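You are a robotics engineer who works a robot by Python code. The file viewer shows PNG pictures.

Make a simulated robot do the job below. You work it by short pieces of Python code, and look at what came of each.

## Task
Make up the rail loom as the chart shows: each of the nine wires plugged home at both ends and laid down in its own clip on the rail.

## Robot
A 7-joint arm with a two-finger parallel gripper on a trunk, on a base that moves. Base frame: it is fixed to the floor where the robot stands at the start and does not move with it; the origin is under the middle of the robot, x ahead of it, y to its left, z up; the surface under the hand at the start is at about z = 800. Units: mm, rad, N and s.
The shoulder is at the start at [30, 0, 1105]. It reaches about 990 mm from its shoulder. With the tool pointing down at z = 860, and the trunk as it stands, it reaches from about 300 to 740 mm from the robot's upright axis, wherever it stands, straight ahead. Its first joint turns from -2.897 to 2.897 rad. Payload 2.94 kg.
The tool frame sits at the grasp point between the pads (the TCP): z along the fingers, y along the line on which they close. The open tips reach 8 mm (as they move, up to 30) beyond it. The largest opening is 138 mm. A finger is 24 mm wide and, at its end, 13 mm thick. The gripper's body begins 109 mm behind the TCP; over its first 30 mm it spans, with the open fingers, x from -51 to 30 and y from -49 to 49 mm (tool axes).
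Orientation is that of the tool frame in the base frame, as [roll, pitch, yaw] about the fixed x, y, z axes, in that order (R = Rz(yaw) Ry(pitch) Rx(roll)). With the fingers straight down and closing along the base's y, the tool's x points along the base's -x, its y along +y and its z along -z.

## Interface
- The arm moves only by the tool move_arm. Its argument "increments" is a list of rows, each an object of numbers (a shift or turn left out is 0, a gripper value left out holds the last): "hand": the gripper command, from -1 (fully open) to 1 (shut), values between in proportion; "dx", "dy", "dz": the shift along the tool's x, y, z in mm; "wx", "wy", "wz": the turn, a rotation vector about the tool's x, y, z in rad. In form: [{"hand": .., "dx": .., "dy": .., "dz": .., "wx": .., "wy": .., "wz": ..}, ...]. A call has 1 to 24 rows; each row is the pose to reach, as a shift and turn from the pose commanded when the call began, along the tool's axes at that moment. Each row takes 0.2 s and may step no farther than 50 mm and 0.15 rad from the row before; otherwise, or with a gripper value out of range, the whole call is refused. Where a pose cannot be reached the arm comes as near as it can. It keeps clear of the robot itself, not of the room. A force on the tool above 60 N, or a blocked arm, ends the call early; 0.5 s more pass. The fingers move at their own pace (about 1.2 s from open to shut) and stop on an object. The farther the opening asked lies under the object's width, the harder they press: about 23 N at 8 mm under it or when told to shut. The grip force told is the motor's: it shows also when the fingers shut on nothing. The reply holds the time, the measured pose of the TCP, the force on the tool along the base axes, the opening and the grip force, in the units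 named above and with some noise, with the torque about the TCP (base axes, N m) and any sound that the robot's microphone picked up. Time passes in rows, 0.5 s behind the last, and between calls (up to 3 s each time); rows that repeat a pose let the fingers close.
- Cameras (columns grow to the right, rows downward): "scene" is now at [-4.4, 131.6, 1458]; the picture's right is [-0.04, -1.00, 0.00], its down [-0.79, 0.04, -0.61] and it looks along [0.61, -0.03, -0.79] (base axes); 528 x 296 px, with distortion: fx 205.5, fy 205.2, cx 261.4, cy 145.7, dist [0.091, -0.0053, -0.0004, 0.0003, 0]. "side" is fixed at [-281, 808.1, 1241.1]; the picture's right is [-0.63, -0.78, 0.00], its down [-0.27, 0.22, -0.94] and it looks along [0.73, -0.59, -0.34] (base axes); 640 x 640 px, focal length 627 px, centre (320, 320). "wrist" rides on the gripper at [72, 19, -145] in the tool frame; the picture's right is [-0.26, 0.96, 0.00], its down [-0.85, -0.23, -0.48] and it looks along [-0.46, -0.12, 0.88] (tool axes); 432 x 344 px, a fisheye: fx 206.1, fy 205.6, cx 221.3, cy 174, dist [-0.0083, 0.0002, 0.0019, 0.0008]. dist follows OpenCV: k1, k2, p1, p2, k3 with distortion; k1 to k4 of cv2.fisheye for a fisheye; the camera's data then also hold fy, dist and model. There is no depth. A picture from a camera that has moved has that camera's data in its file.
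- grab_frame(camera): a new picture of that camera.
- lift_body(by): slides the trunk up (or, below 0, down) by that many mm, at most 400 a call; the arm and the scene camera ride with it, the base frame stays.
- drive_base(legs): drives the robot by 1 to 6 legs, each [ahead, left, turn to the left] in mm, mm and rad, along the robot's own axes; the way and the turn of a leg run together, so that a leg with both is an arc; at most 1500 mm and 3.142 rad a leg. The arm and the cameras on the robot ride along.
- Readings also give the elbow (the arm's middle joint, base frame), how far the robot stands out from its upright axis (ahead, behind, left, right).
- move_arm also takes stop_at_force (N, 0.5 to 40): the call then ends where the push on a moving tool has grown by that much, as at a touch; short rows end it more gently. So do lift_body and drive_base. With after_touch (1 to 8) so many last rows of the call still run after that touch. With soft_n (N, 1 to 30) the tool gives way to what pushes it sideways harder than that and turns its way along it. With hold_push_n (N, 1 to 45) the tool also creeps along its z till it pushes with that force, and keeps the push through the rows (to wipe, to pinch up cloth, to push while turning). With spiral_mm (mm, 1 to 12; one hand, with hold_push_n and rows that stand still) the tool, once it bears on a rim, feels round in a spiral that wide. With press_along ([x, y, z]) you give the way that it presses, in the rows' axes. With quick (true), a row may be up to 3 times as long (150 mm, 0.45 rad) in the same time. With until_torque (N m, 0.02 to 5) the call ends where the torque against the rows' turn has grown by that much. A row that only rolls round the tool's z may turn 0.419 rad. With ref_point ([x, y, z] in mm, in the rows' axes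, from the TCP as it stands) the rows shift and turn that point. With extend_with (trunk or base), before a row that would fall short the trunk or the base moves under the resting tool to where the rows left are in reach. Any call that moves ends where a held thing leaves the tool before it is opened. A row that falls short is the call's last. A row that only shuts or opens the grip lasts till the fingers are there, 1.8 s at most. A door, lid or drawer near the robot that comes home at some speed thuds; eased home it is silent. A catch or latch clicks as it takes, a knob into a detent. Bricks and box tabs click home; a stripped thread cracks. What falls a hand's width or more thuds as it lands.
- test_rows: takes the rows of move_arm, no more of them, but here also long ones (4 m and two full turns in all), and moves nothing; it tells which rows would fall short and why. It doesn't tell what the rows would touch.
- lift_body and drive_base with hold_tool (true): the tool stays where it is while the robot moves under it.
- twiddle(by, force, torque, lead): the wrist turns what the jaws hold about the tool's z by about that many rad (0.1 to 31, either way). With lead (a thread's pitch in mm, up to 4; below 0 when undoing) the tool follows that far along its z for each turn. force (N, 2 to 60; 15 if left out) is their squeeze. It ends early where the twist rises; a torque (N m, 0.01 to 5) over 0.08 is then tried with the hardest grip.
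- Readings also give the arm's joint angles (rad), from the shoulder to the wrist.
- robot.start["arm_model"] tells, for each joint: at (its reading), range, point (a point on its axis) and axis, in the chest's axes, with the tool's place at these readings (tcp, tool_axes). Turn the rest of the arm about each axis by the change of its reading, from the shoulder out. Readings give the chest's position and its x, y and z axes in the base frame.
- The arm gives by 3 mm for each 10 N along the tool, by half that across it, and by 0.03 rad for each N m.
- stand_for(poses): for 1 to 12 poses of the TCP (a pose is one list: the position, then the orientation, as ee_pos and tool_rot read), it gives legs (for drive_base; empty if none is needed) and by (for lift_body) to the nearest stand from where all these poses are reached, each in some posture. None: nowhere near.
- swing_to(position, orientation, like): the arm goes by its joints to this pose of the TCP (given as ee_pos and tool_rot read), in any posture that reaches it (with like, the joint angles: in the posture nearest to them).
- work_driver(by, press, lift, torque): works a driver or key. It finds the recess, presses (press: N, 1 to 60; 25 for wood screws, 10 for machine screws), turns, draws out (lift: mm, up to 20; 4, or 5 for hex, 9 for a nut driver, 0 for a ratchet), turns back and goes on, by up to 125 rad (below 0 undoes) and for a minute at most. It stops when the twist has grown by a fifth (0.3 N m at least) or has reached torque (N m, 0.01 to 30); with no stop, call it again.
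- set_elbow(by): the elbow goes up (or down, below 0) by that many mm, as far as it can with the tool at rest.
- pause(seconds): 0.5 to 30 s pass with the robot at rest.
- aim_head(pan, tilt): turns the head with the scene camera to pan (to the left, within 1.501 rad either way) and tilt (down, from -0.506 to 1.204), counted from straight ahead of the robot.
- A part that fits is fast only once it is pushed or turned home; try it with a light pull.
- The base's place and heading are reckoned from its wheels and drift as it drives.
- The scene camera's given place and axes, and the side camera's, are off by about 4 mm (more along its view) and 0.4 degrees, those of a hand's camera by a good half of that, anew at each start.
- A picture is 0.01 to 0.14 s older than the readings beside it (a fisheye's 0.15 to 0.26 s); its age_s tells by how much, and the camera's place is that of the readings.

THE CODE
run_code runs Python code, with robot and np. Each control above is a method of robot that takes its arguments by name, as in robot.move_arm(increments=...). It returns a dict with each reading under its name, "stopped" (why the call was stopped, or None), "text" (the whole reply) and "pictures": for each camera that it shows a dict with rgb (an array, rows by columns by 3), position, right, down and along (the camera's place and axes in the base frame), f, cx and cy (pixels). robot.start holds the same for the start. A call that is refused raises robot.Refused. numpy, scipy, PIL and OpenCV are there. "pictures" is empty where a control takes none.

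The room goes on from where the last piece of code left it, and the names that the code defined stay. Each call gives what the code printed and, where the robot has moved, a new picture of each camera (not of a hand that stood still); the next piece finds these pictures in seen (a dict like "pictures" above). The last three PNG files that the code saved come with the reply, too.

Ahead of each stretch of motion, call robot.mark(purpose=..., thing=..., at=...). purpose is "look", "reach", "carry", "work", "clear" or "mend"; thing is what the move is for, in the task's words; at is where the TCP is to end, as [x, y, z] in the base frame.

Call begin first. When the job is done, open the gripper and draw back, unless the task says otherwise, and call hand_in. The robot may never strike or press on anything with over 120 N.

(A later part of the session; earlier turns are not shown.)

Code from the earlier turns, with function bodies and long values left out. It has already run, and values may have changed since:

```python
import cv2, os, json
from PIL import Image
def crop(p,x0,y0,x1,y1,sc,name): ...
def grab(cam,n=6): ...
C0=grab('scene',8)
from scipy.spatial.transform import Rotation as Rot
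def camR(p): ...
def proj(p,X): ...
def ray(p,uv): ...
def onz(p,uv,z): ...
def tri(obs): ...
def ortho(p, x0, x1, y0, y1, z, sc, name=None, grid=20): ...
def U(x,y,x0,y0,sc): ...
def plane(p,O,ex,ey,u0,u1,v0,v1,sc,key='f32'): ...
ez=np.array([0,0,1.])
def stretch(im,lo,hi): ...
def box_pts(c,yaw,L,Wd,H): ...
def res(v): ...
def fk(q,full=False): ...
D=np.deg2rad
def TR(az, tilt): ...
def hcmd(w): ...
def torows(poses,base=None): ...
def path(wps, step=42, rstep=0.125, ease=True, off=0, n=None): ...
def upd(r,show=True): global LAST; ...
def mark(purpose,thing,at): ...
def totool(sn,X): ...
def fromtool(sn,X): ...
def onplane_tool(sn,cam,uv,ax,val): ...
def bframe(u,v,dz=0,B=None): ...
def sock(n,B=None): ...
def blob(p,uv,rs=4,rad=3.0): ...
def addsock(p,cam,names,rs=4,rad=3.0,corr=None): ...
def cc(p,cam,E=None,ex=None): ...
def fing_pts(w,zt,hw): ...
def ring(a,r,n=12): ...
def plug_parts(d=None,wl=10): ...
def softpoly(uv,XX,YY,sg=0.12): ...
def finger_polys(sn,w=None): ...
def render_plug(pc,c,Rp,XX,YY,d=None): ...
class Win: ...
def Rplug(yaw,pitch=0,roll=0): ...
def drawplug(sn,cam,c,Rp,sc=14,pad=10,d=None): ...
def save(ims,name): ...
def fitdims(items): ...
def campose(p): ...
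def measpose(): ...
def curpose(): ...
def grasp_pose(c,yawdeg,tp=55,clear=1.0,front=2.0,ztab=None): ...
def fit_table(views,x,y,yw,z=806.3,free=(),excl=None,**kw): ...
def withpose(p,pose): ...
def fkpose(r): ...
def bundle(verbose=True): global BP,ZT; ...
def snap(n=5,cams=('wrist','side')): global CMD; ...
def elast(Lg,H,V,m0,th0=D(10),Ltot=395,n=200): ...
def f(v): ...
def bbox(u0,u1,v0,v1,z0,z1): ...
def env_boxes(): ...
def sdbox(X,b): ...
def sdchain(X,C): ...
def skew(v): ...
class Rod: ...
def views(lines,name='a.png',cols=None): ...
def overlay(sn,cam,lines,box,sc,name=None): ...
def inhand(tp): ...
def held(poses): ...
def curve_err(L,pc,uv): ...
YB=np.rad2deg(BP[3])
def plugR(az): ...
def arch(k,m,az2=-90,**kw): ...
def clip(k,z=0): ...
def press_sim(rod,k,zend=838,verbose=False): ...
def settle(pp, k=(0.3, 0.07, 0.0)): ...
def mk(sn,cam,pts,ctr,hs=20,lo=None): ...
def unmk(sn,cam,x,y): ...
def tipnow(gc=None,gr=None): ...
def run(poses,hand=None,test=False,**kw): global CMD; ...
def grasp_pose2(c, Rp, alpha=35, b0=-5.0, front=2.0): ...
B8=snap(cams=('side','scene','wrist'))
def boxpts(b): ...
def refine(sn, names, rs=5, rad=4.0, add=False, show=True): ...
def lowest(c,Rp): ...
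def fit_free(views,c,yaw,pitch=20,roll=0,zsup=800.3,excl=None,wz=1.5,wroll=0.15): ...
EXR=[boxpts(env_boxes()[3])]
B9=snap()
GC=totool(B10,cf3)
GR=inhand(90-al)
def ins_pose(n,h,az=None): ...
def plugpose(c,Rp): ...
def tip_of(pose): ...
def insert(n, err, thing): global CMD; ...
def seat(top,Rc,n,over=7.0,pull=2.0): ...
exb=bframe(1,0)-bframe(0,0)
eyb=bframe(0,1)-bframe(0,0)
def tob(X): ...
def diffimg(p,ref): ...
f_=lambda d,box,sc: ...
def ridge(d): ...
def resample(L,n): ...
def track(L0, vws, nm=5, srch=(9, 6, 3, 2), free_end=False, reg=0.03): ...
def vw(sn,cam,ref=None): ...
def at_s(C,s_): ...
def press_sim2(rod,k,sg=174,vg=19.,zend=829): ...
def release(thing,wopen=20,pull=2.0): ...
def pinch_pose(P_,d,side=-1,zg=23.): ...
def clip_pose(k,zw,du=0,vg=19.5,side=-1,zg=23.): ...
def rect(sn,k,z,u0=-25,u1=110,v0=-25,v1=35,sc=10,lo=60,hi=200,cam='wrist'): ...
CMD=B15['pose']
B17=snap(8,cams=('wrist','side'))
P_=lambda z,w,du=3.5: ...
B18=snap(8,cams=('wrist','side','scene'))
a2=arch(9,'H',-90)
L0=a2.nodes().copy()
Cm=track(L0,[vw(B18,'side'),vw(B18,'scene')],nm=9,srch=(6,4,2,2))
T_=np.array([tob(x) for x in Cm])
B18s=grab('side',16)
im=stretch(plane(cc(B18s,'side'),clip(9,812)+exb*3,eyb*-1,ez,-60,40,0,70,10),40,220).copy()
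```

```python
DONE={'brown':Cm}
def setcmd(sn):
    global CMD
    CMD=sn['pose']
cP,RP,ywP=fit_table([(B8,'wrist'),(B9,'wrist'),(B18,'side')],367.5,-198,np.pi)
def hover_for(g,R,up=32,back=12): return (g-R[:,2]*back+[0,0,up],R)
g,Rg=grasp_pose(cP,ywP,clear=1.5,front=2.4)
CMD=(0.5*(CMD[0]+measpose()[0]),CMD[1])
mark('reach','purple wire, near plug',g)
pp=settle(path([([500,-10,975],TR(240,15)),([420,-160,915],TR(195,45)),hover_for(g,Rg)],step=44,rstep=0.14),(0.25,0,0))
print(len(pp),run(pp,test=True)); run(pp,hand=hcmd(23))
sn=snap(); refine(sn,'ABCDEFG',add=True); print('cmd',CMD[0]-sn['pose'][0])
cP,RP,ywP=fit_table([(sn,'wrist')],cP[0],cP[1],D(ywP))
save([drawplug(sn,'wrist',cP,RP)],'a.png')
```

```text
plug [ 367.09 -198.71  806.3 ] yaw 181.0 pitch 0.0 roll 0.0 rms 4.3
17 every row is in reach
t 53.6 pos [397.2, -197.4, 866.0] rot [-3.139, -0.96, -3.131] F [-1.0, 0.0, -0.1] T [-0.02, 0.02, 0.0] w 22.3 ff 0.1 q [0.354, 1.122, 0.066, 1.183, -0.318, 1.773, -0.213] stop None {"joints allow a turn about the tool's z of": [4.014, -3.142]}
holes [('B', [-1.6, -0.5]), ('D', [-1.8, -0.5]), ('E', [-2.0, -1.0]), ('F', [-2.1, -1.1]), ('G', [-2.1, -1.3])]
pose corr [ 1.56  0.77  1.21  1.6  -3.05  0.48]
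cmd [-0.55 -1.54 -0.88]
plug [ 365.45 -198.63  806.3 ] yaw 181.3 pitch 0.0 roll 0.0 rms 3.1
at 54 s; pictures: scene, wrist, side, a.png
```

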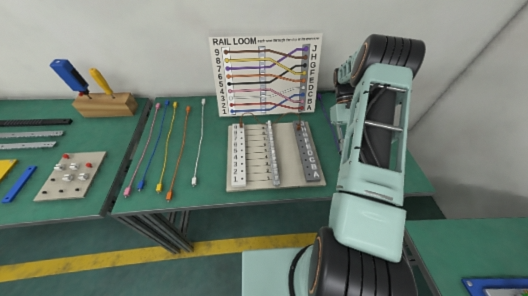

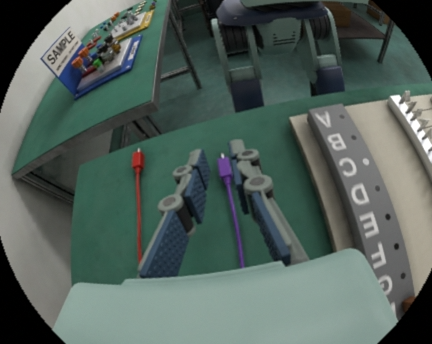

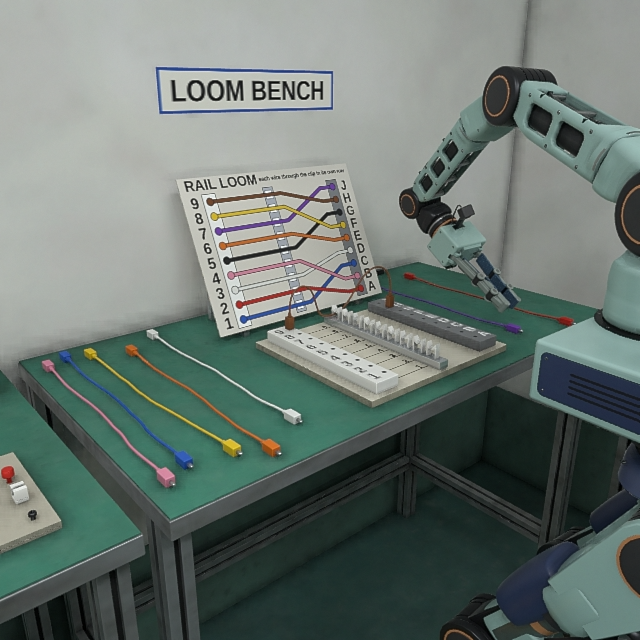

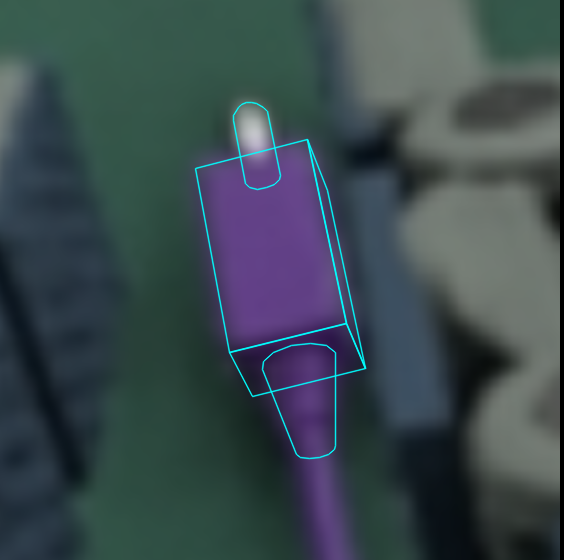

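```python
def blendcmd(sn,f=0.7):
    global CMD
    w=Rot.from_matrix(sn['pose'][1]@CMD[1].T).as_rotvec()
    CMD=(CMD[0]+f*(sn['pose'][0]-CMD[0]),Rot.from_rotvec(w*f*0.7).as_matrix()@CMD[1])
def take(g,Rg,c,Rp,holes,wopen=22,via=None):
    global GC,GR
    pp=settle(path((via or [(g-Rg[:,2]*5+[0,0,14],Rg)])+[(g,Rg)],step=17),(0.2,0.0))
    run([(p,R,hcmd(wopen)) for p,R in pp]+[(g,Rg,1.0)])
    sn=snap()
    if holes: refine(sn,holes,add=True)
    print('pose-cmd',sn['pose'][0]-CMD[0]); blendcmd(sn)
    GC=(c-CMD[0])@CMD[1]; G=CMD[1].T@Rp; al=np.rad2deg(np.arctan2(G[0,0],G[2,0])); print('GC',GC,'alpha',al); GC[1]=0.3; GR=inhand(90-al)
    save([drawplug(sn,'wrist',*held([sn['pose']])[0],pad=14)],'a.png'); return sn
blendcmd(sn)
g,Rg=grasp_pose(cP,ywP,clear=1.5,front=2.4)
sn=take(g,Rg,cP,RP,'BDEFG')
def simcarry(c,Rp,pp,name='b.png',chains=None,**kw):
    rod=Rod(c,Rp,**kw); rod.chains=list(DONE.values()) if chains is None else chains
    for i in range(4): rod.step()
    tr=[]; rod.follow(held(pp),ds=8,tr=tr); print(rod.info())
    if name: views(tr[::2]+tr[-1:]+rod.chains,name)
    return rod,tr
wps=[(g+[-3,0,30],Rg),([335,-195,1050],TR(181,47)),([295,-130,1160],TR(172,42)),([400,110,1050],TR(120,15)),ins_pose(7,60),ins_pose(7,14.5)]
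pp=path(wps,step=44); print(len(pp),run(pp,test=True)); rod,tr=simcarry(cP,RP,pp)
```

```text
t 55.3 pos [384.5, -197.8, 826.5] rot [-3.138, -0.959, -3.12] F [-0.9, -0.1, 0.4] T [-0.01, 0.03, 0.03] w 13.2 ff 22.6 q [0.356, 1.171, 0.059, 1.216, -0.326, 1.689, -0.202] stop None {"joints allow a turn about the tool's z of": [4.014, -3.142]}
holes [('B', [-0.5, -1.7]), ('D', [-0.1, -1.8]), ('E', [0.0, -2.3])]
pose corr [ 1.23 -0.19 -0.37 -0.4  -0.01 -1.93]
pose-cmd [-1.01  0.16 -1.31]
GC [-4.74 -0.1  28.47] alpha 35.02594910466672
27 every row is in reach
plug2 [ 518. -157.  810.] yaw -91 nose-down 25 roll 0 top 940 twist -1
at 55 s; pictures: scene, wrist, side, a.png, b.png
```

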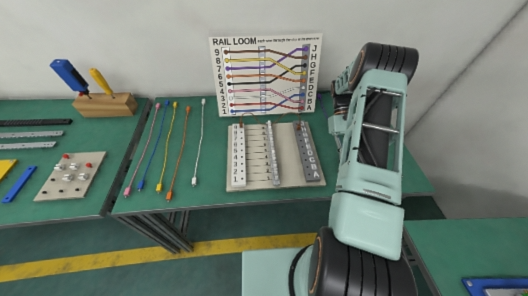

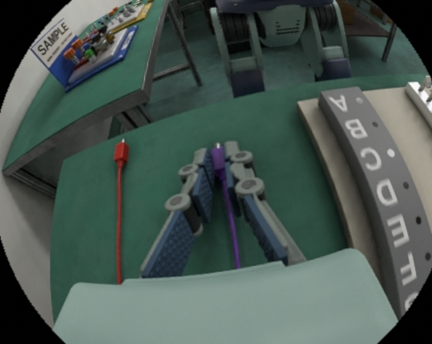

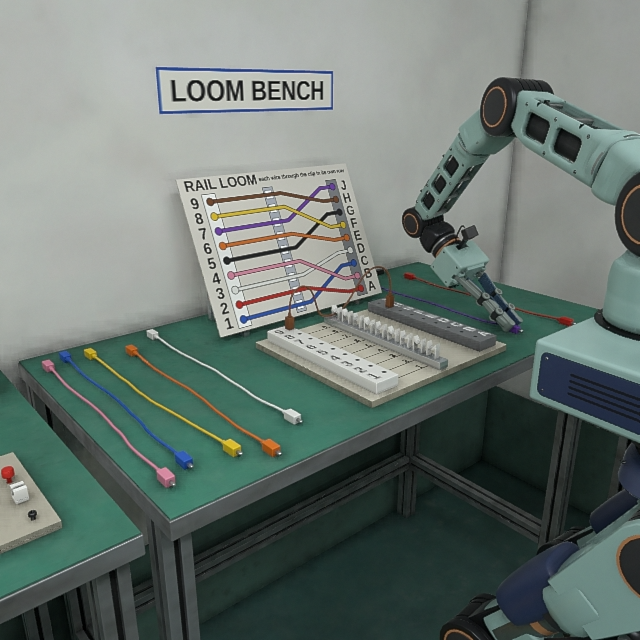

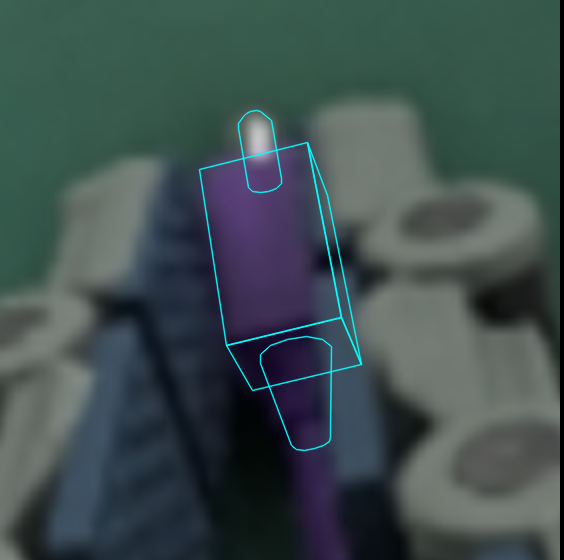

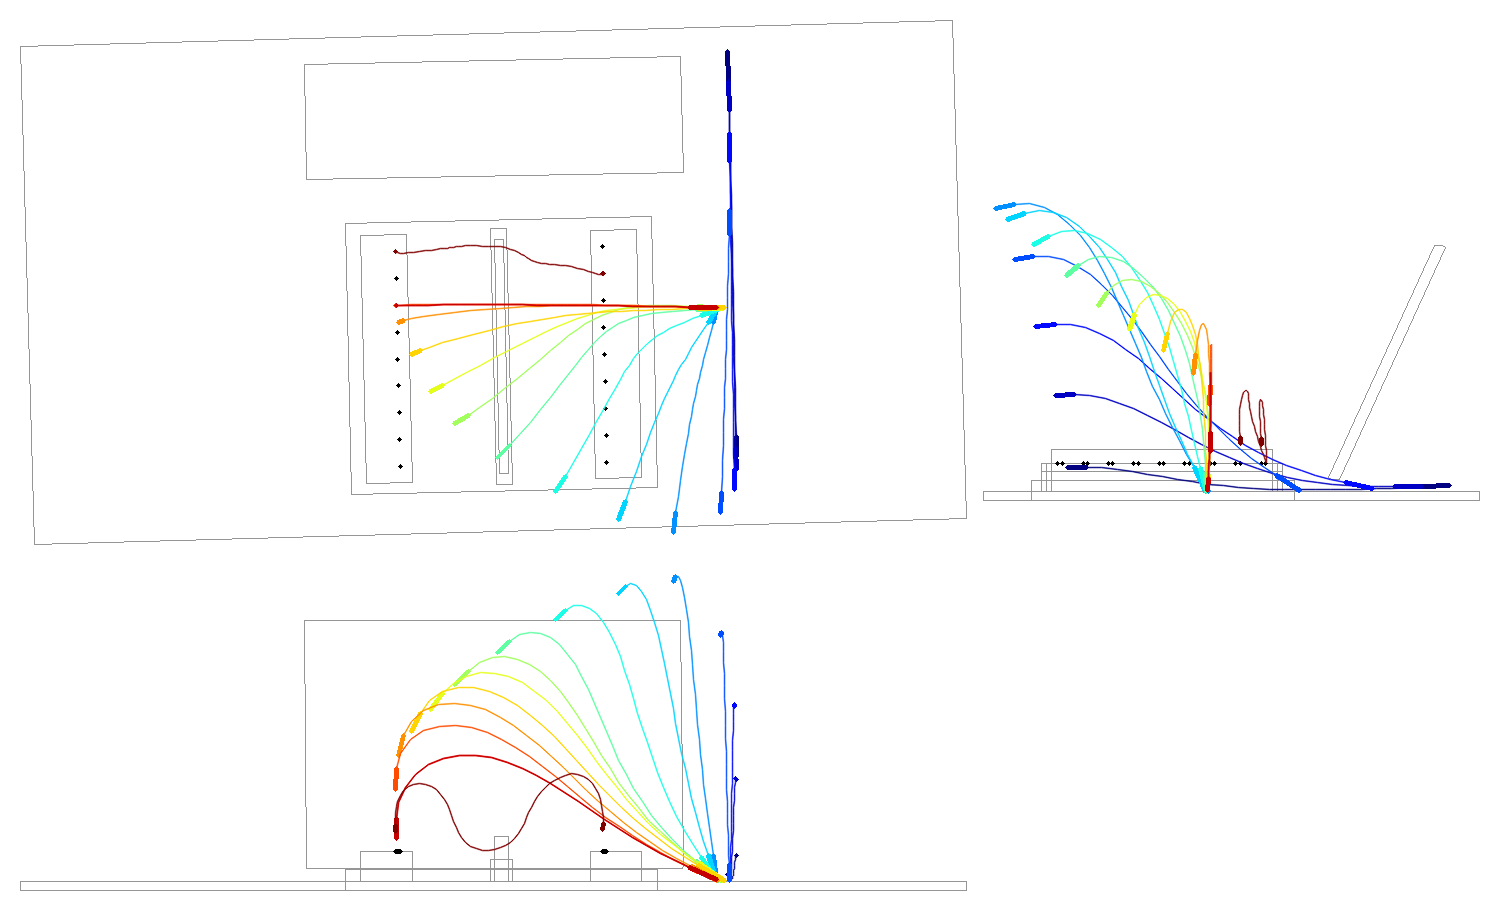

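```python
def prelook(n,holes,rs=5):
    sn=snap(); refine(sn,holes,add=True,rs=rs); tp_=tip_of(sn['pose'])
    print('tip-sock seen',tp_-sock(n),'cmd',tip_of(CMD)-sock(n),'read',tipnow()-sock(n))
    save([mk(sn,'wrist',[tp_,sock(n)],tp_,22),mk(sn,'side',[tp_,sock(n)],tp_,14)],'a.png'); return sn,tp_-sock(n)
mark('carry','purple wire plug to socket 7',ins_pose(7,0)[0])
run(path(wps[:3],step=46),hand=1.0)
run(settle(path(wps[3:],step=44,rstep=0.14),(0.3,0.05,0,0)),hand=1.0)
sn,err=prelook(7,'2345678')
crop(sn['side'],240,200,500,400,5,'b.png')
```

```text
t 57.6 pos [294.2, -130.8, 1159.7] rot [3.137, -0.736, 3.006] F [-0.1, 0.1, 0.1] T [0.04, 0.03, -0.01] w 13.2 ff 23.3 q [0.405, 0.274, 0.079, 1.635, -0.15, 1.958, -0.185] stop None {"joints allow a turn about the tool's z of": [3.316, -2.967]}
t 61.8 pos [520.8, 199.2, 877.3] rot [-3.138, 0.61, 1.594] F [0.3, 0.3, 0.4] T [0.03, -0.01, 0.01] w 13.2 ff 23.0 q [-0.625, 0.93, 0.005, 1.316, -0.51, 1.316, 2.417] stop None {"joints allow a turn about the tool's z of": [1.396, -5.76]}
holes [('2', [0.0, -2.0]), ('3', [0.0, -2.0]), ('4', [-0.0, -2.1]), ('5', [-0.2, -2.2]), ('6', [-0.4, -2.3]), ('7', [-0.5, -2.2]), ('8', [-0.7, -2.3])]
pose corr [ 0.04 -0.54  2.41 -0.57  0.49 -0.75]
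tip-sock seen [ 0.48 -0.73  5.26] cmd [0.  0.  4.5] read [ 0.47 -0.17  2.84]
at 62 s; pictures: scene, wrist, side, a.png, b.png
```

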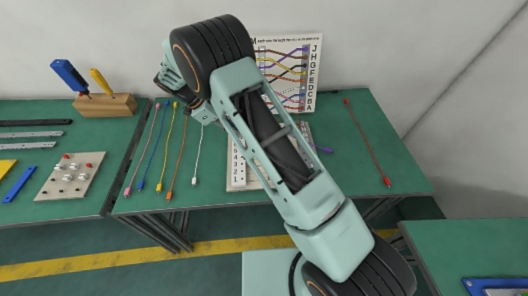

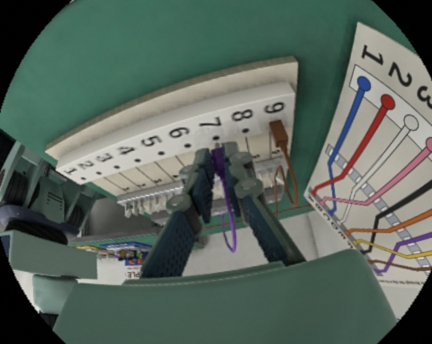

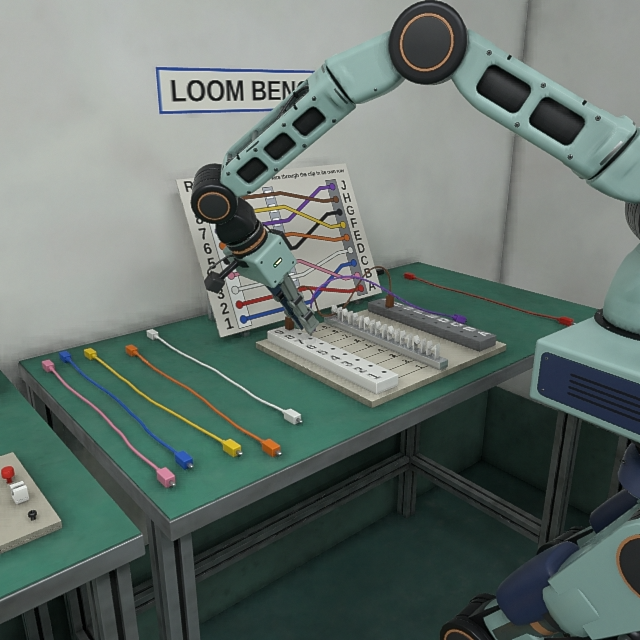

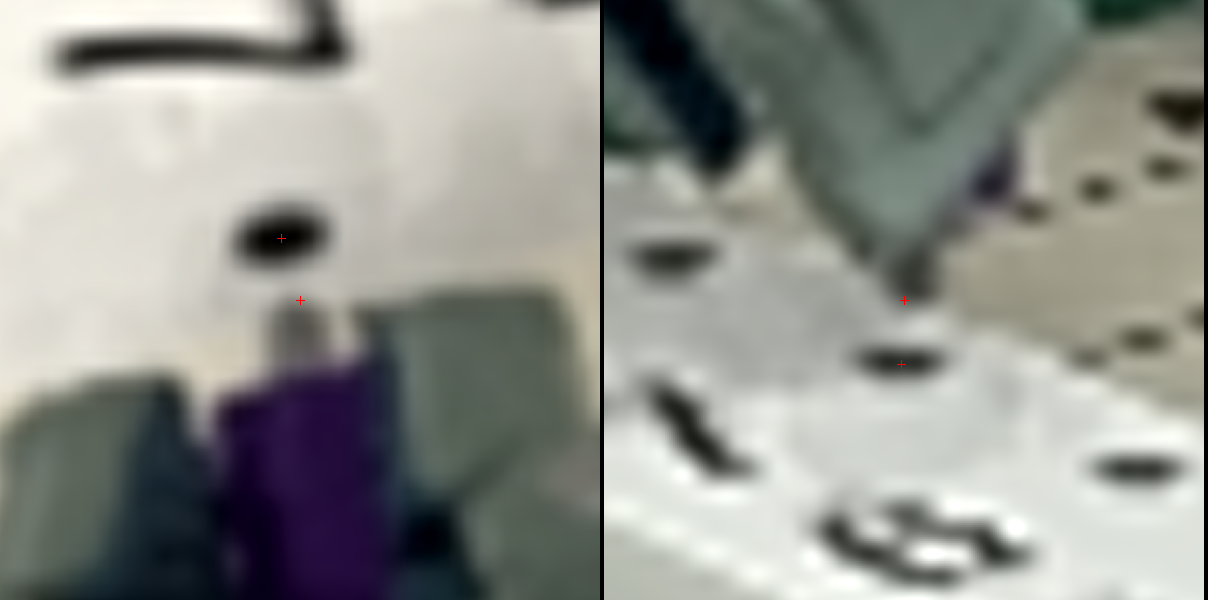

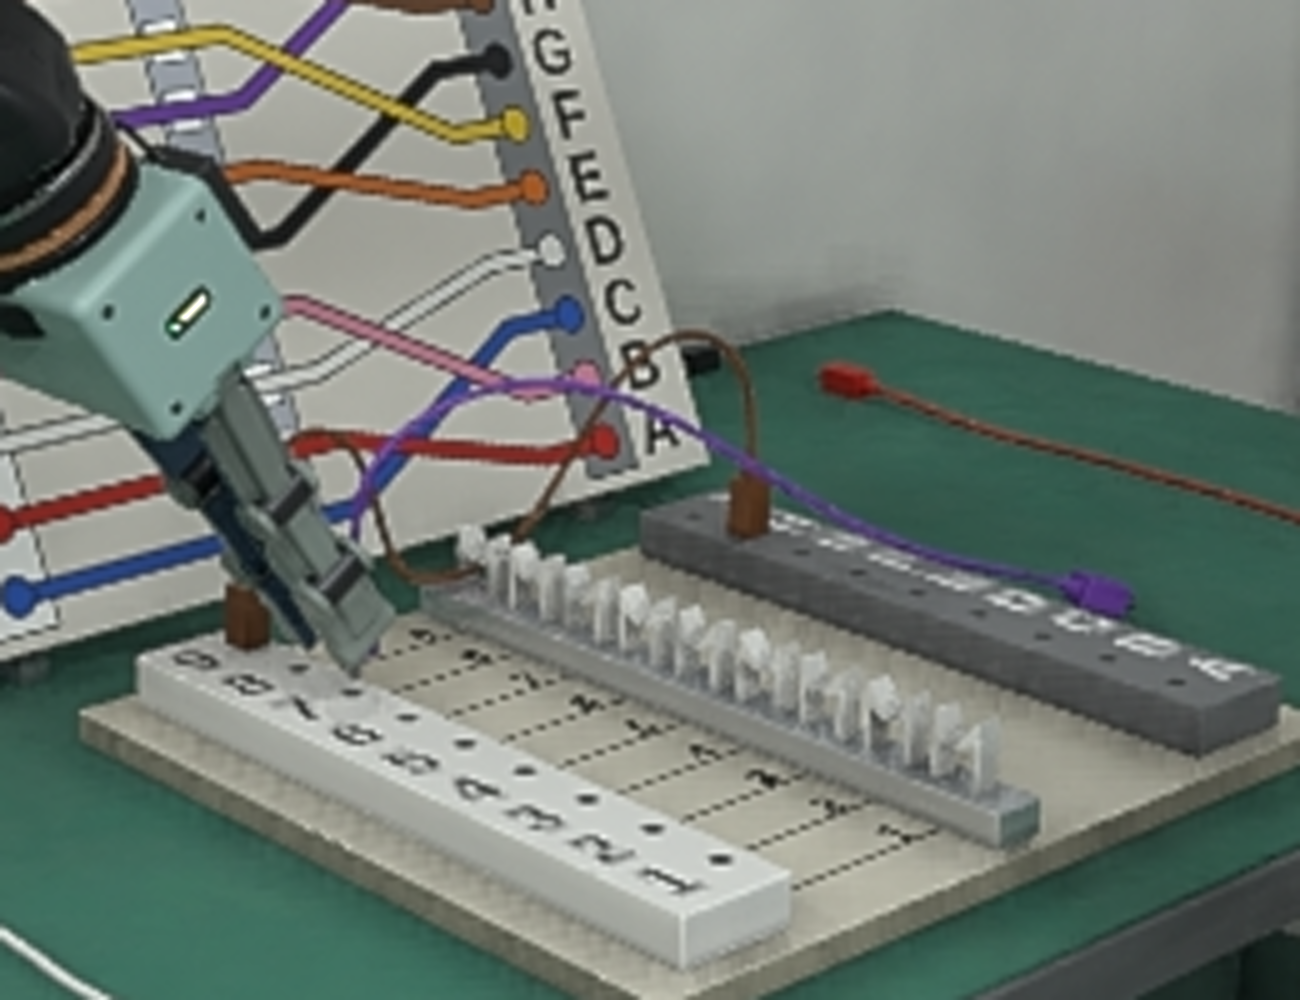

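```python
def insert(n,err,thing):
    global CMD
    p0,Rc=curpose(); top=p0-np.array(err); z0=measpose()[0][2]-err[2]
    mark('work',thing,top-[0,0,10])
    r=run([(top+[0,0,h],Rc) for h in (2,-0.5,-2.5,-4)],hand=1.0,stop_at_force=5)
    depth=z0-measpose()[0][2]; print('depth (read) %.1f'%depth)
    if r['stopped']:
        CMD=(np.array([top[0],top[1],top[2]-depth]),Rc); return top,Rc,False
    return top,Rc,True
def seat(top,Rc,n,over=7.5,pull=2.0):
    r=run([(top+[0,0,h],Rc) for h in (-8,-12,-15,-10-over,-10-over)],hand=1.0)
    if r.get('heard') and 'snap' in r['heard']:
        F=r['ft_force']; zs=-10-over+0.5*F[2]; lat=np.array([F[0],F[1],0])*0.12
        r=run([(top+lat+[0,0,h],Rc) for h in (-12,zs+pull,zs+pull,zs+pull)],hand=1.0); print('zs',zs); return r['ft_force'][2]<-1.2
    print('NO SNAP'); return False
top,Rc,ok=insert(7,err+[-0.1,-0.1,0],'purple wire plug into socket 7')
if ok: print(seat(top,Rc,7))
sn=snap(cams=('side','scene','wrist'))
```

```text
t 62.9 pos [521.0, 201.1, 873.1] rot [3.139, 0.613, 1.591] F [1.6, -0.1, 3.1] T [-0.05, -0.1, 0.11] w 13.2 ff 22.8 q [-0.628, 0.942, 0.003, 1.314, -0.511, 1.306, 2.426] stop None {"joints allow a turn about the tool's z of": [1.396, -5.76]}
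depth (read) -1.1
t 64.0 pos [520.9, 200.4, 863.4] rot [3.141, 0.622, 1.59] F [-1.8, -0.8, 18.4] T [-0.34, 0.05, 0.01] w 13.2 ff 22.7 q [-0.635, 0.965, -0.002, 1.3, -0.513, 1.304, 2.431] stop None {"joints allow a turn about the tool's z of": [1.396, -5.76], 'heard': 'snap'}
t 64.9 pos [520.7, 199.9, 863.9] rot [3.139, 0.605, 1.594] F [2.1, -1.3, -8.2] T [0.11, -0.05, 0.06] w 13.2 ff 22.9 q [-0.63, 0.944, -0.002, 1.326, -0.51, 1.283, 2.428] stop None {'mean force': [3.05, -0.89, -7.47], "joints allow a turn about the tool's z of": [1.396, -5.76]}
zs -8.3
True
at 65 s; pictures: scene, wrist, side
```

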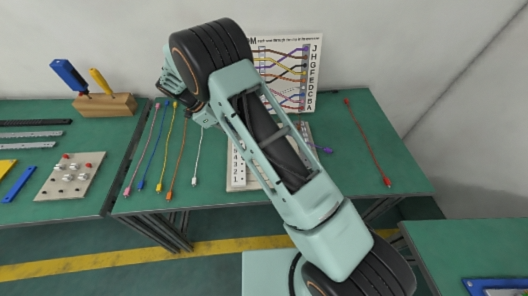

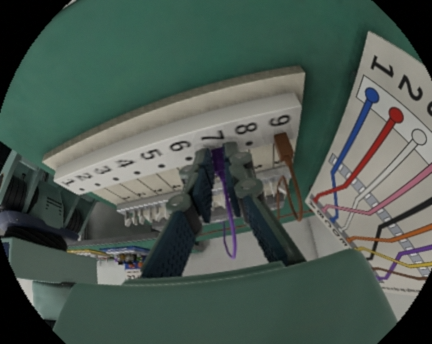

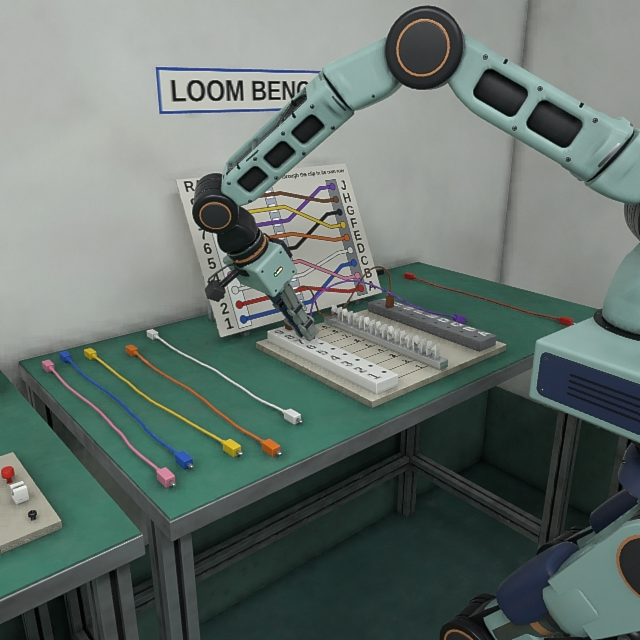

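```python
def seat(top,Rc,n,over=7.0,pull=1.4):
    global PULL
    r=run([(top+[0,0,h],Rc) for h in (-8,-12,-15,-10-over,-10-over)],hand=1.0)
    if r.get('heard') and 'snap' in r['heard']:
        F=r['ft_force']; zs=-10-over+0.38*F[2]; PULL=pull
        r=run([(top+[0,0,h],Rc) for h in (-12,zs+pull,zs+pull,zs+pull)],hand=1.0); print('zs',zs); return r['ft_force'][2]<-1.0
    print('NO SNAP'); return False
X,e=tri([(cc(sn['side'],'side'),np.array([459.5,318.])),(cc(sn['scene'],'scene'),np.array([328.3,150]))]); print(X,e)
cf,Rf=fit_free([(sn,'side'),(sn,'scene')],X,-92,22,excl=EXR,wroll=0.5)
save([drawplug(sn,'side',cf,Rf),drawplug(sn,'scene',cf,Rf)],'a.png')
SNP=sn
```

```text
[ 461.04 -155.3   810.31] [ 0.02  0.01 -0.02 -0.04]
plug [ 460.72 -152.99  810.91] yaw -104.1 pitch 21.0 roll 6.4 low 800.7 rms 2.2
at 65 s; pictures: a.png
```

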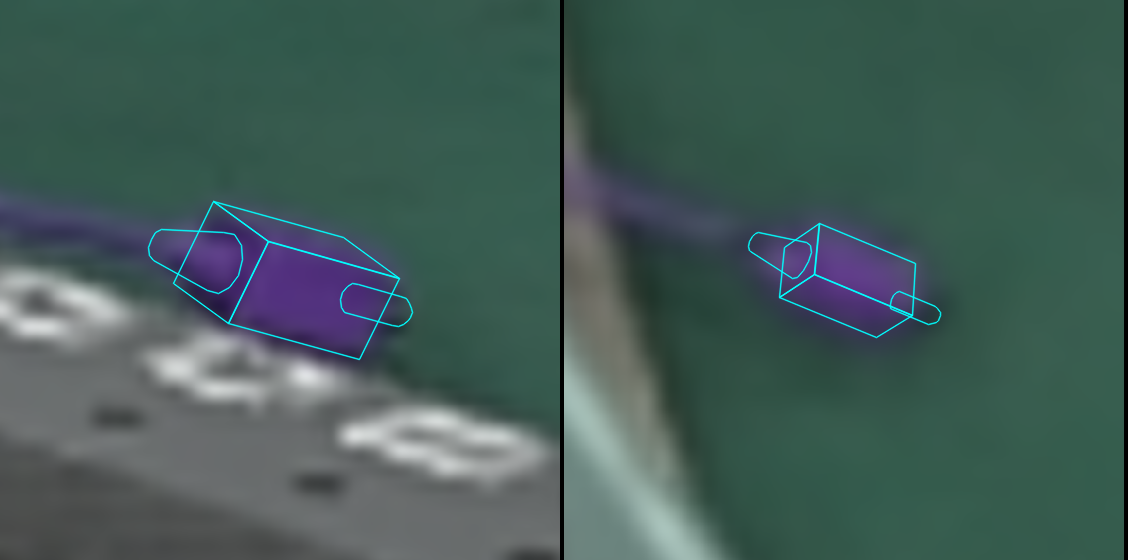

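```python
def ypr(Rp): return Rot.from_matrix(Rp).as_euler('ZYX',degrees=True)
def level(Rp,f=0.0): y,p,r=ypr(Rp); return Rplug(D(y),D(p),D(r*f))
run(release('purple wire plug in socket 7',pull=3.3))
g,Rg=grasp_pose2(cf,level(Rf),b0=-8); hov=hover_for(g,Rg,30,12)
mark('reach','purple wire, free plug',g)
pp=settle(path([([500,200,985],TR(125,-18)),([465,50,1000],TR(190,10)),([460,-90,945],TR(238,28)),hov],rstep=0.147,step=46),(0.2,0,0)); print(len(pp),run(pp,test=True))
run(pp,hand=hcmd(24))
sn=snap(cams=('side','scene','wrist')); refine(sn,'ABCDEFGJ',add=True); print('cmd',CMD[0]-sn['pose'][0])
cf,Rf=fit_free([(sn,'wrist'),(sn,'side'),(SNP,'scene')],cf,*ypr(Rf),excl=EXR)
save([drawplug(sn,'wrist',cf,Rf),drawplug(sn,'side',cf,Rf),drawplug(sn,'side',sock(7)+[0,0,11.4],plugR(90+YB))],'a.png')
```

```text
t 66.4 pos [519.3, 220.8, 911.9] rot [3.14, 0.604, 1.594] F [-0.4, 0.6, 0.8] T [-0.04, 0.0, -0.02] w 19.8 ff 0.1 q [-0.656, 0.901, 0.002, 1.262, -0.487, 1.388, 2.396] stop None {"joints allow a turn about the tool's z of": [1.396, -5.76]}
25 every row is in reach
t 69.4 pos [466.3, 65.0, 999.9] rot [-3.124, -0.134, -3.073] F [0.4, -0.9, -0.9] T [0.01, 0.04, 0.01] w 23.8 ff 0.0 q [0.182, 0.403, 0.417, 1.761, -0.169, 1.15, 0.227] stop None {"joints allow a turn about the tool's z of": [2.967, -4.014]}
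t 72.1 pos [465.2, -134.7, 875.0] rot [3.134, -0.59, -1.812] F [0.1, 0.7, 0.9] T [-0.02, -0.02, 0.0] w 23.8 ff 0.0 q [0.265, 0.691, 0.368, 1.88, -0.942, 1.073, -0.609] stop None {"joints allow a turn about the tool's z of": [5.236, -2.618]}
holes [('A', [1.4, -0.8]), ('B', [1.4, -0.8]), ('C', [1.4, -0.7]), ('E', [1.3, -0.4]), ('F', [1.1, -0.5]), ('G', [0.7, -0.8])]
pose corr [ 1.45  0.3  -0.82 -0.4  -1.69  1.36]
cmd [-1.2   0.23  0.77]
plug [ 460.44 -152.57  811.36] yaw -101.1 pitch 20.2 roll 1.5 low 801.7 rms 3.0
at 72 s; pictures: scene, wrist, side, a.png
```

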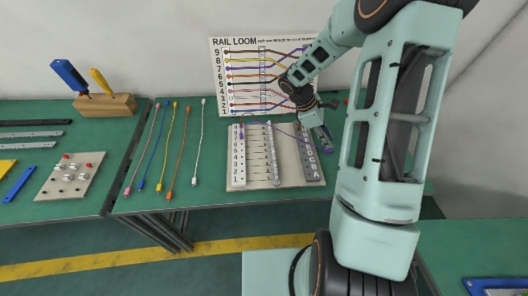

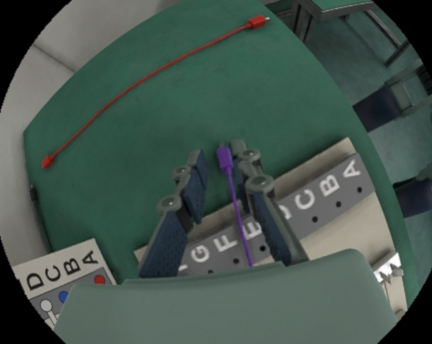

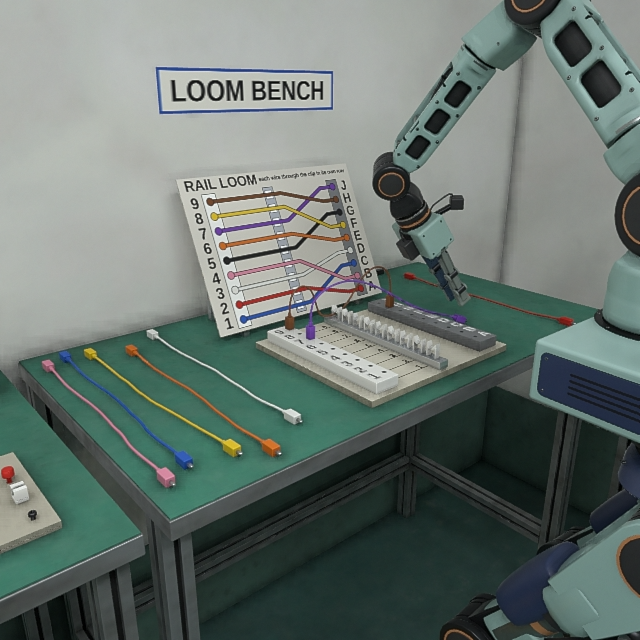

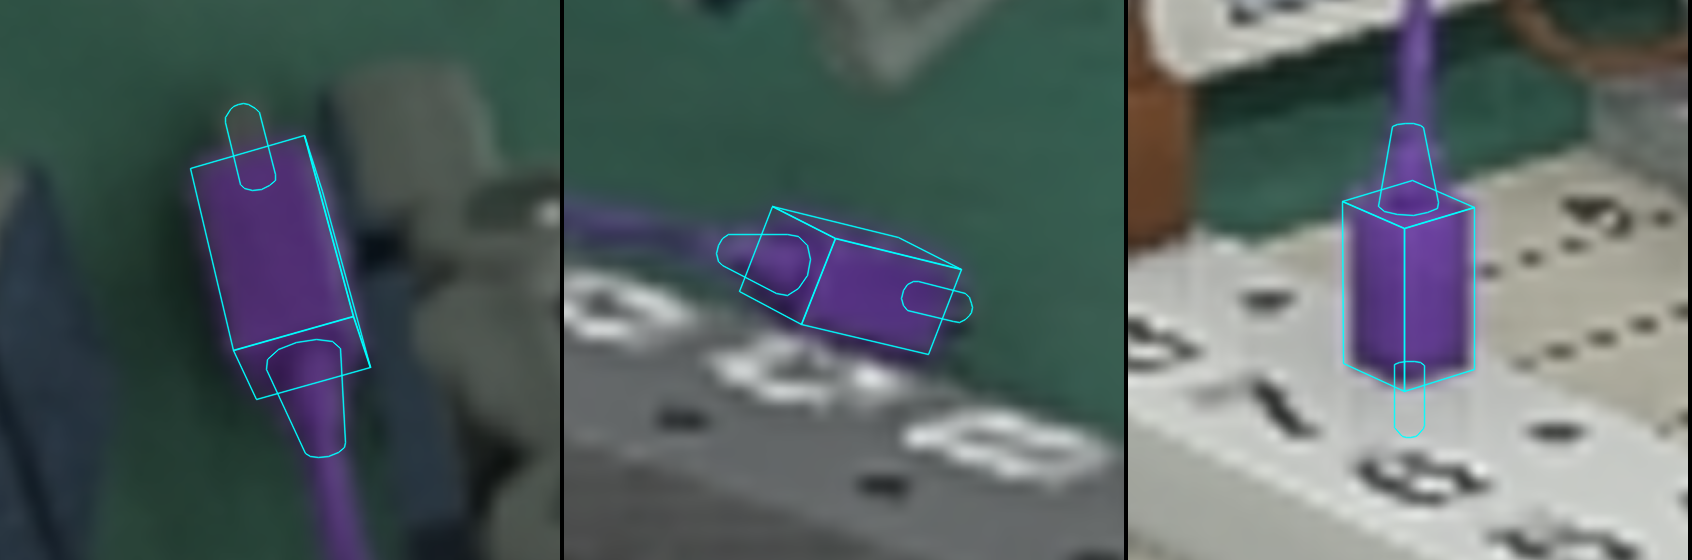

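```python
blendcmd(sn)
Rl=level(Rf); g,Rg=grasp_pose2(cf,Rl,b0=-7.5,front=2.4)
sn=take(g,Rg,cf,Rl,'ABCEFG',wopen=24)
mark('carry','purple wire plug to socket J',ins_pose('J',0)[0])
pp=settle(path([plugpose(cf+[3,5,32],Rplug(D(-98),D(30))),plugpose([530,-115,890],Rplug(D(-88),D(60))),plugpose(sock('J')+[2,-28,62],Rplug(D(-88),D(80))),ins_pose('J',32),ins_pose('J',14.5)],step=32),(0.3,0.05,0,0))
print(len(pp),run(pp,test=True))
run(pp,hand=1.0)
sn,err=prelook('J','CDEFGJ')
crop(sn['side'],240,200,500,400,5,'b.png')
```

```text
t 74.0 pos [462.0, -140.1, 836.5] rot [3.14, -0.605, -1.768] F [0.0, 0.1, -1.1] T [0.03, 0.01, 0.02] w 13.4 ff 22.9 q [0.234, 0.757, 0.323, 1.913, -1.038, 0.997, -0.538] stop None {"joints allow a turn about the tool's z of": [5.236, -2.618]}
holes [('A', [0.4, -0.1]), ('B', [0.4, -0.1]), ('C', [0.2, -0.1])]
pose corr [ 0.24  0.08 -0.27 -0.17 -0.46  0.35]
pose-cmd [-0.75 -0.42  0.35]
GC [-3.56 -0.49 27.67] alpha 35.04271653154284
15 every row is in reach
t 77.1 pos [586.9, -67.0, 878.5] rot [3.139, 0.613, -1.545] F [-0.5, 0.5, 0.0] T [-0.03, 0.01, -0.01] w 13.4 ff 22.4 q [0.864, 1.129, 0.883, 1.316, -0.216, 1.14, -1.773] stop None {"joints allow a turn about the tool's z of": [5.411, -1.571]}
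holes [('J', [-0.4, -0.5])]
pose corr [-0.23  0.35  0.43  0.18  0.08  0.03]
tip-sock seen [-0.22  1.15  4.51] cmd [0.  0.  4.5] read [0.01 0.79 4.08]
at 77 s; pictures: scene, wrist, side, a.png, b.png
```

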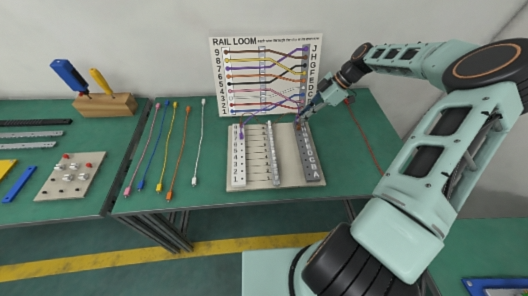

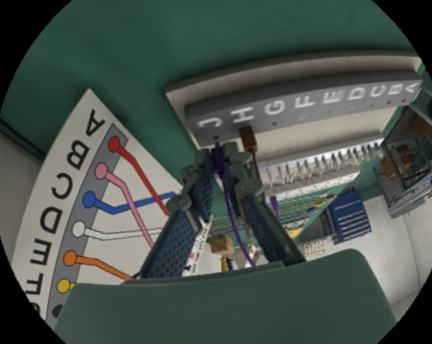

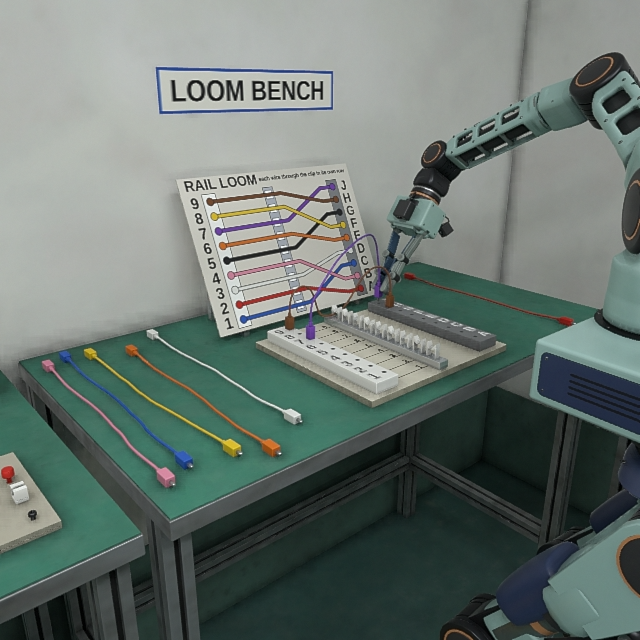

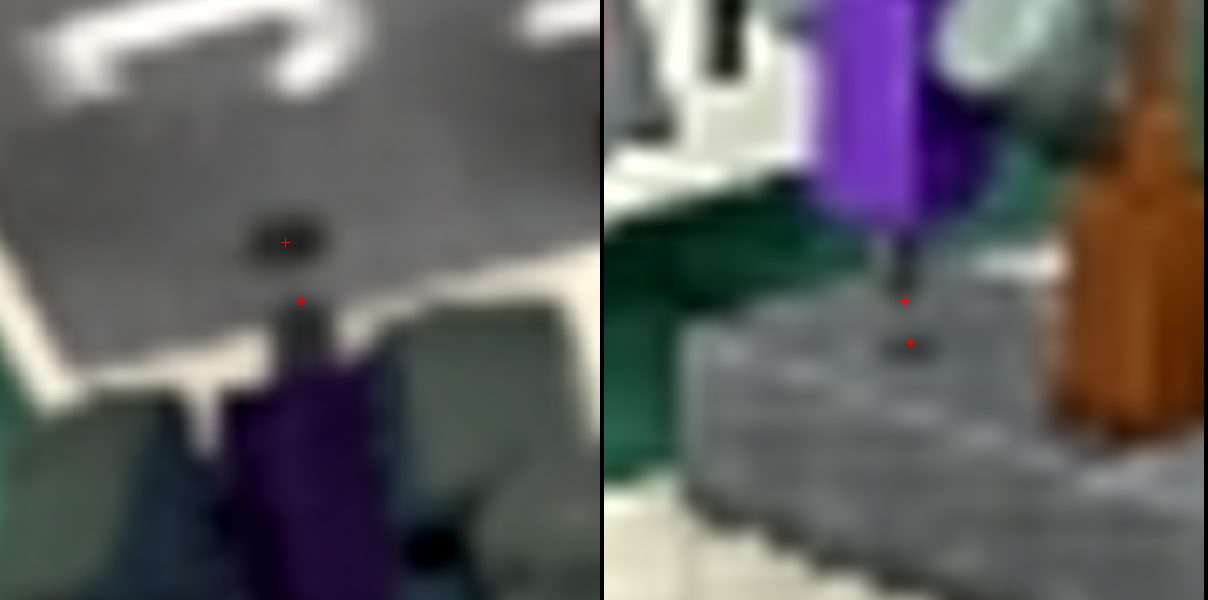

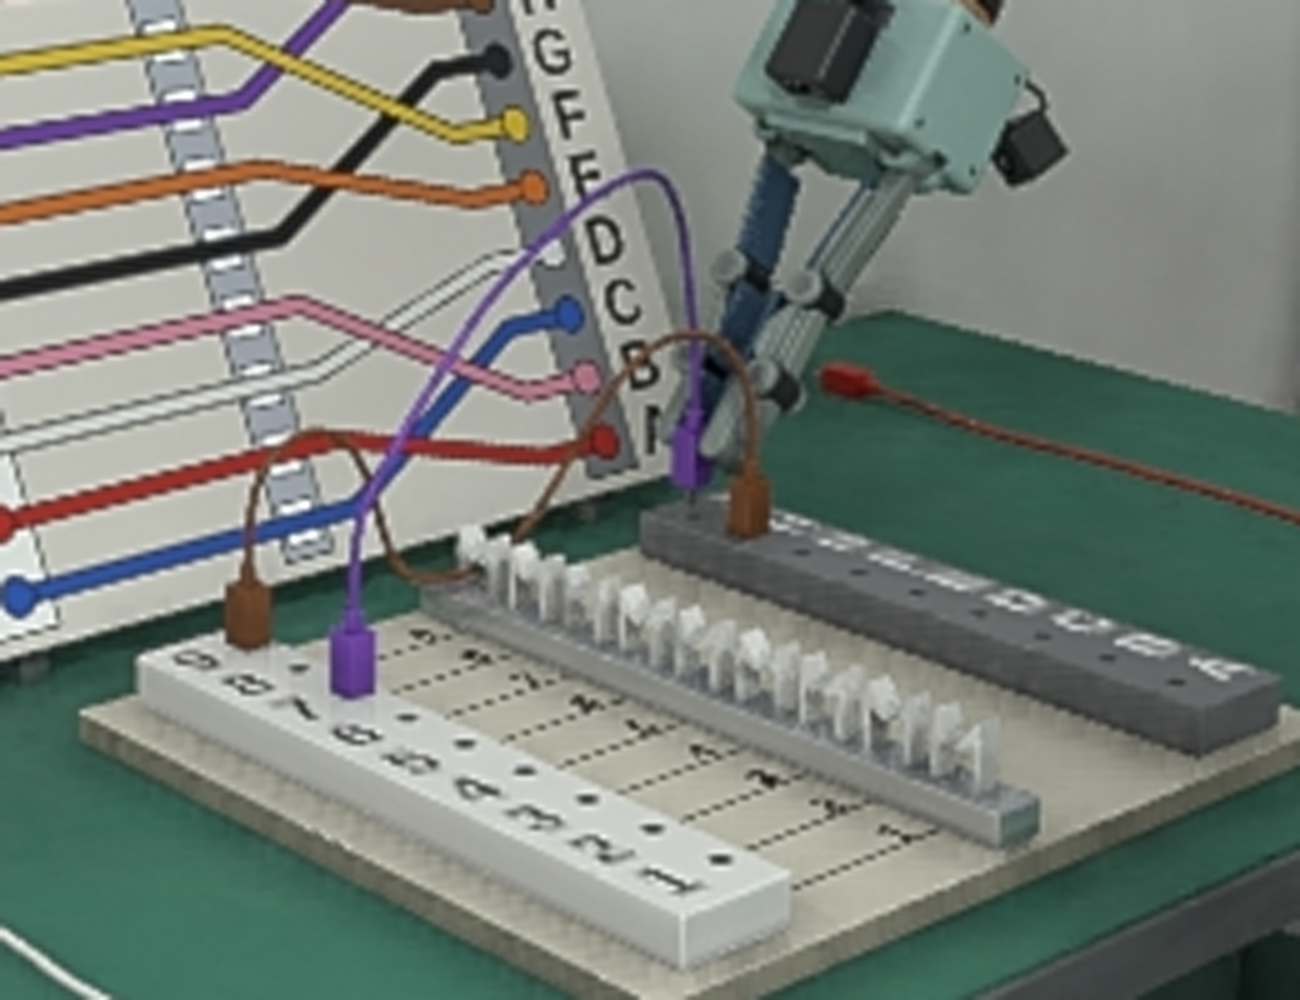

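```python
def insert(n,err,thing):
    global CMD
    p0,Rc=curpose(); top=p0-np.array(err); z0=measpose()[0][2]-err[2]
    mark('work',thing,top-[0,0,10])
    r=run([(top+[0,0,h],Rc) for h in (2,-0.5,-2.5,-4,-4.2)],hand=1.0,stop_at_force=5.5)
    depth=z0-measpose()[0][2]; print('depth (read) %.1f'%depth)
    if r['stopped']:
        CMD=(np.array([top[0],top[1],top[2]-depth]),Rc); return top,Rc,False
    return top,Rc,r['ft_force'][2]<4.2
top,Rc,ok=insert('J',[-0.3,0.8,4.7],'purple wire plug into socket J')
if ok: print(seat(top,Rc,'J'))
sn=snap(8,cams=('side','scene','wrist'))
REF2={'side':B18['side'],'scene':C0}
a=arch(7,'J',-90)
Cb=track(a.nodes(),[vw(sn,'side'),vw(sn,'scene')])
save([overlay(sn,'side',[Cb],(270,215,420,345),6),overlay(sn,'scene',[Cb],(225,70,325,150),7)],'a.png'); print(at_s(Cb,172))
```

```text
t 78.3 pos [585.9, -69.0, 872.3] rot [3.14, 0.614, -1.547] F [-0.6, 0.4, 4.0] T [0.06, -0.02, 0.05] w 13.4 ff 22.3 q [0.862, 1.143, 0.878, 1.311, -0.218, 1.134, -1.782] stop None {"joints allow a turn about the tool's z of": [5.411, -1.571]}
depth (read) 1.5
t 79.4 pos [586.6, -68.0, 864.7] rot [-3.139, 0.621, -1.542] F [-1.7, -0.6, 16.8] T [0.23, 0.04, 0.04] w 13.4 ff 22.5 q [0.862, 1.161, 0.873, 1.304, -0.22, 1.129, -1.792] stop None {"joints allow a turn about the tool's z of": [5.411, -1.571], 'heard': 'snap'}
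t 80.3 pos [586.8, -67.7, 864.9] rot [3.138, 0.612, -1.546] F [-1.9, 0.8, 0.3] T [0.0, 0.09, 0.07] w 13.4 ff 23.9 q [0.857, 1.152, 0.871, 1.307, -0.222, 1.129, -1.785] stop None {'mean force': [-1.96, 0.61, 0.43], "joints allow a turn about the tool's z of": [5.411, -1.571]}
zs -10.616
False
length 404 top 983, med res 0.10
(array([521.29,  85.5 , 978.46]), array([ 0.28, -0.93,  0.23]))
at 80 s; pictures: scene, wrist, side, a.png
```

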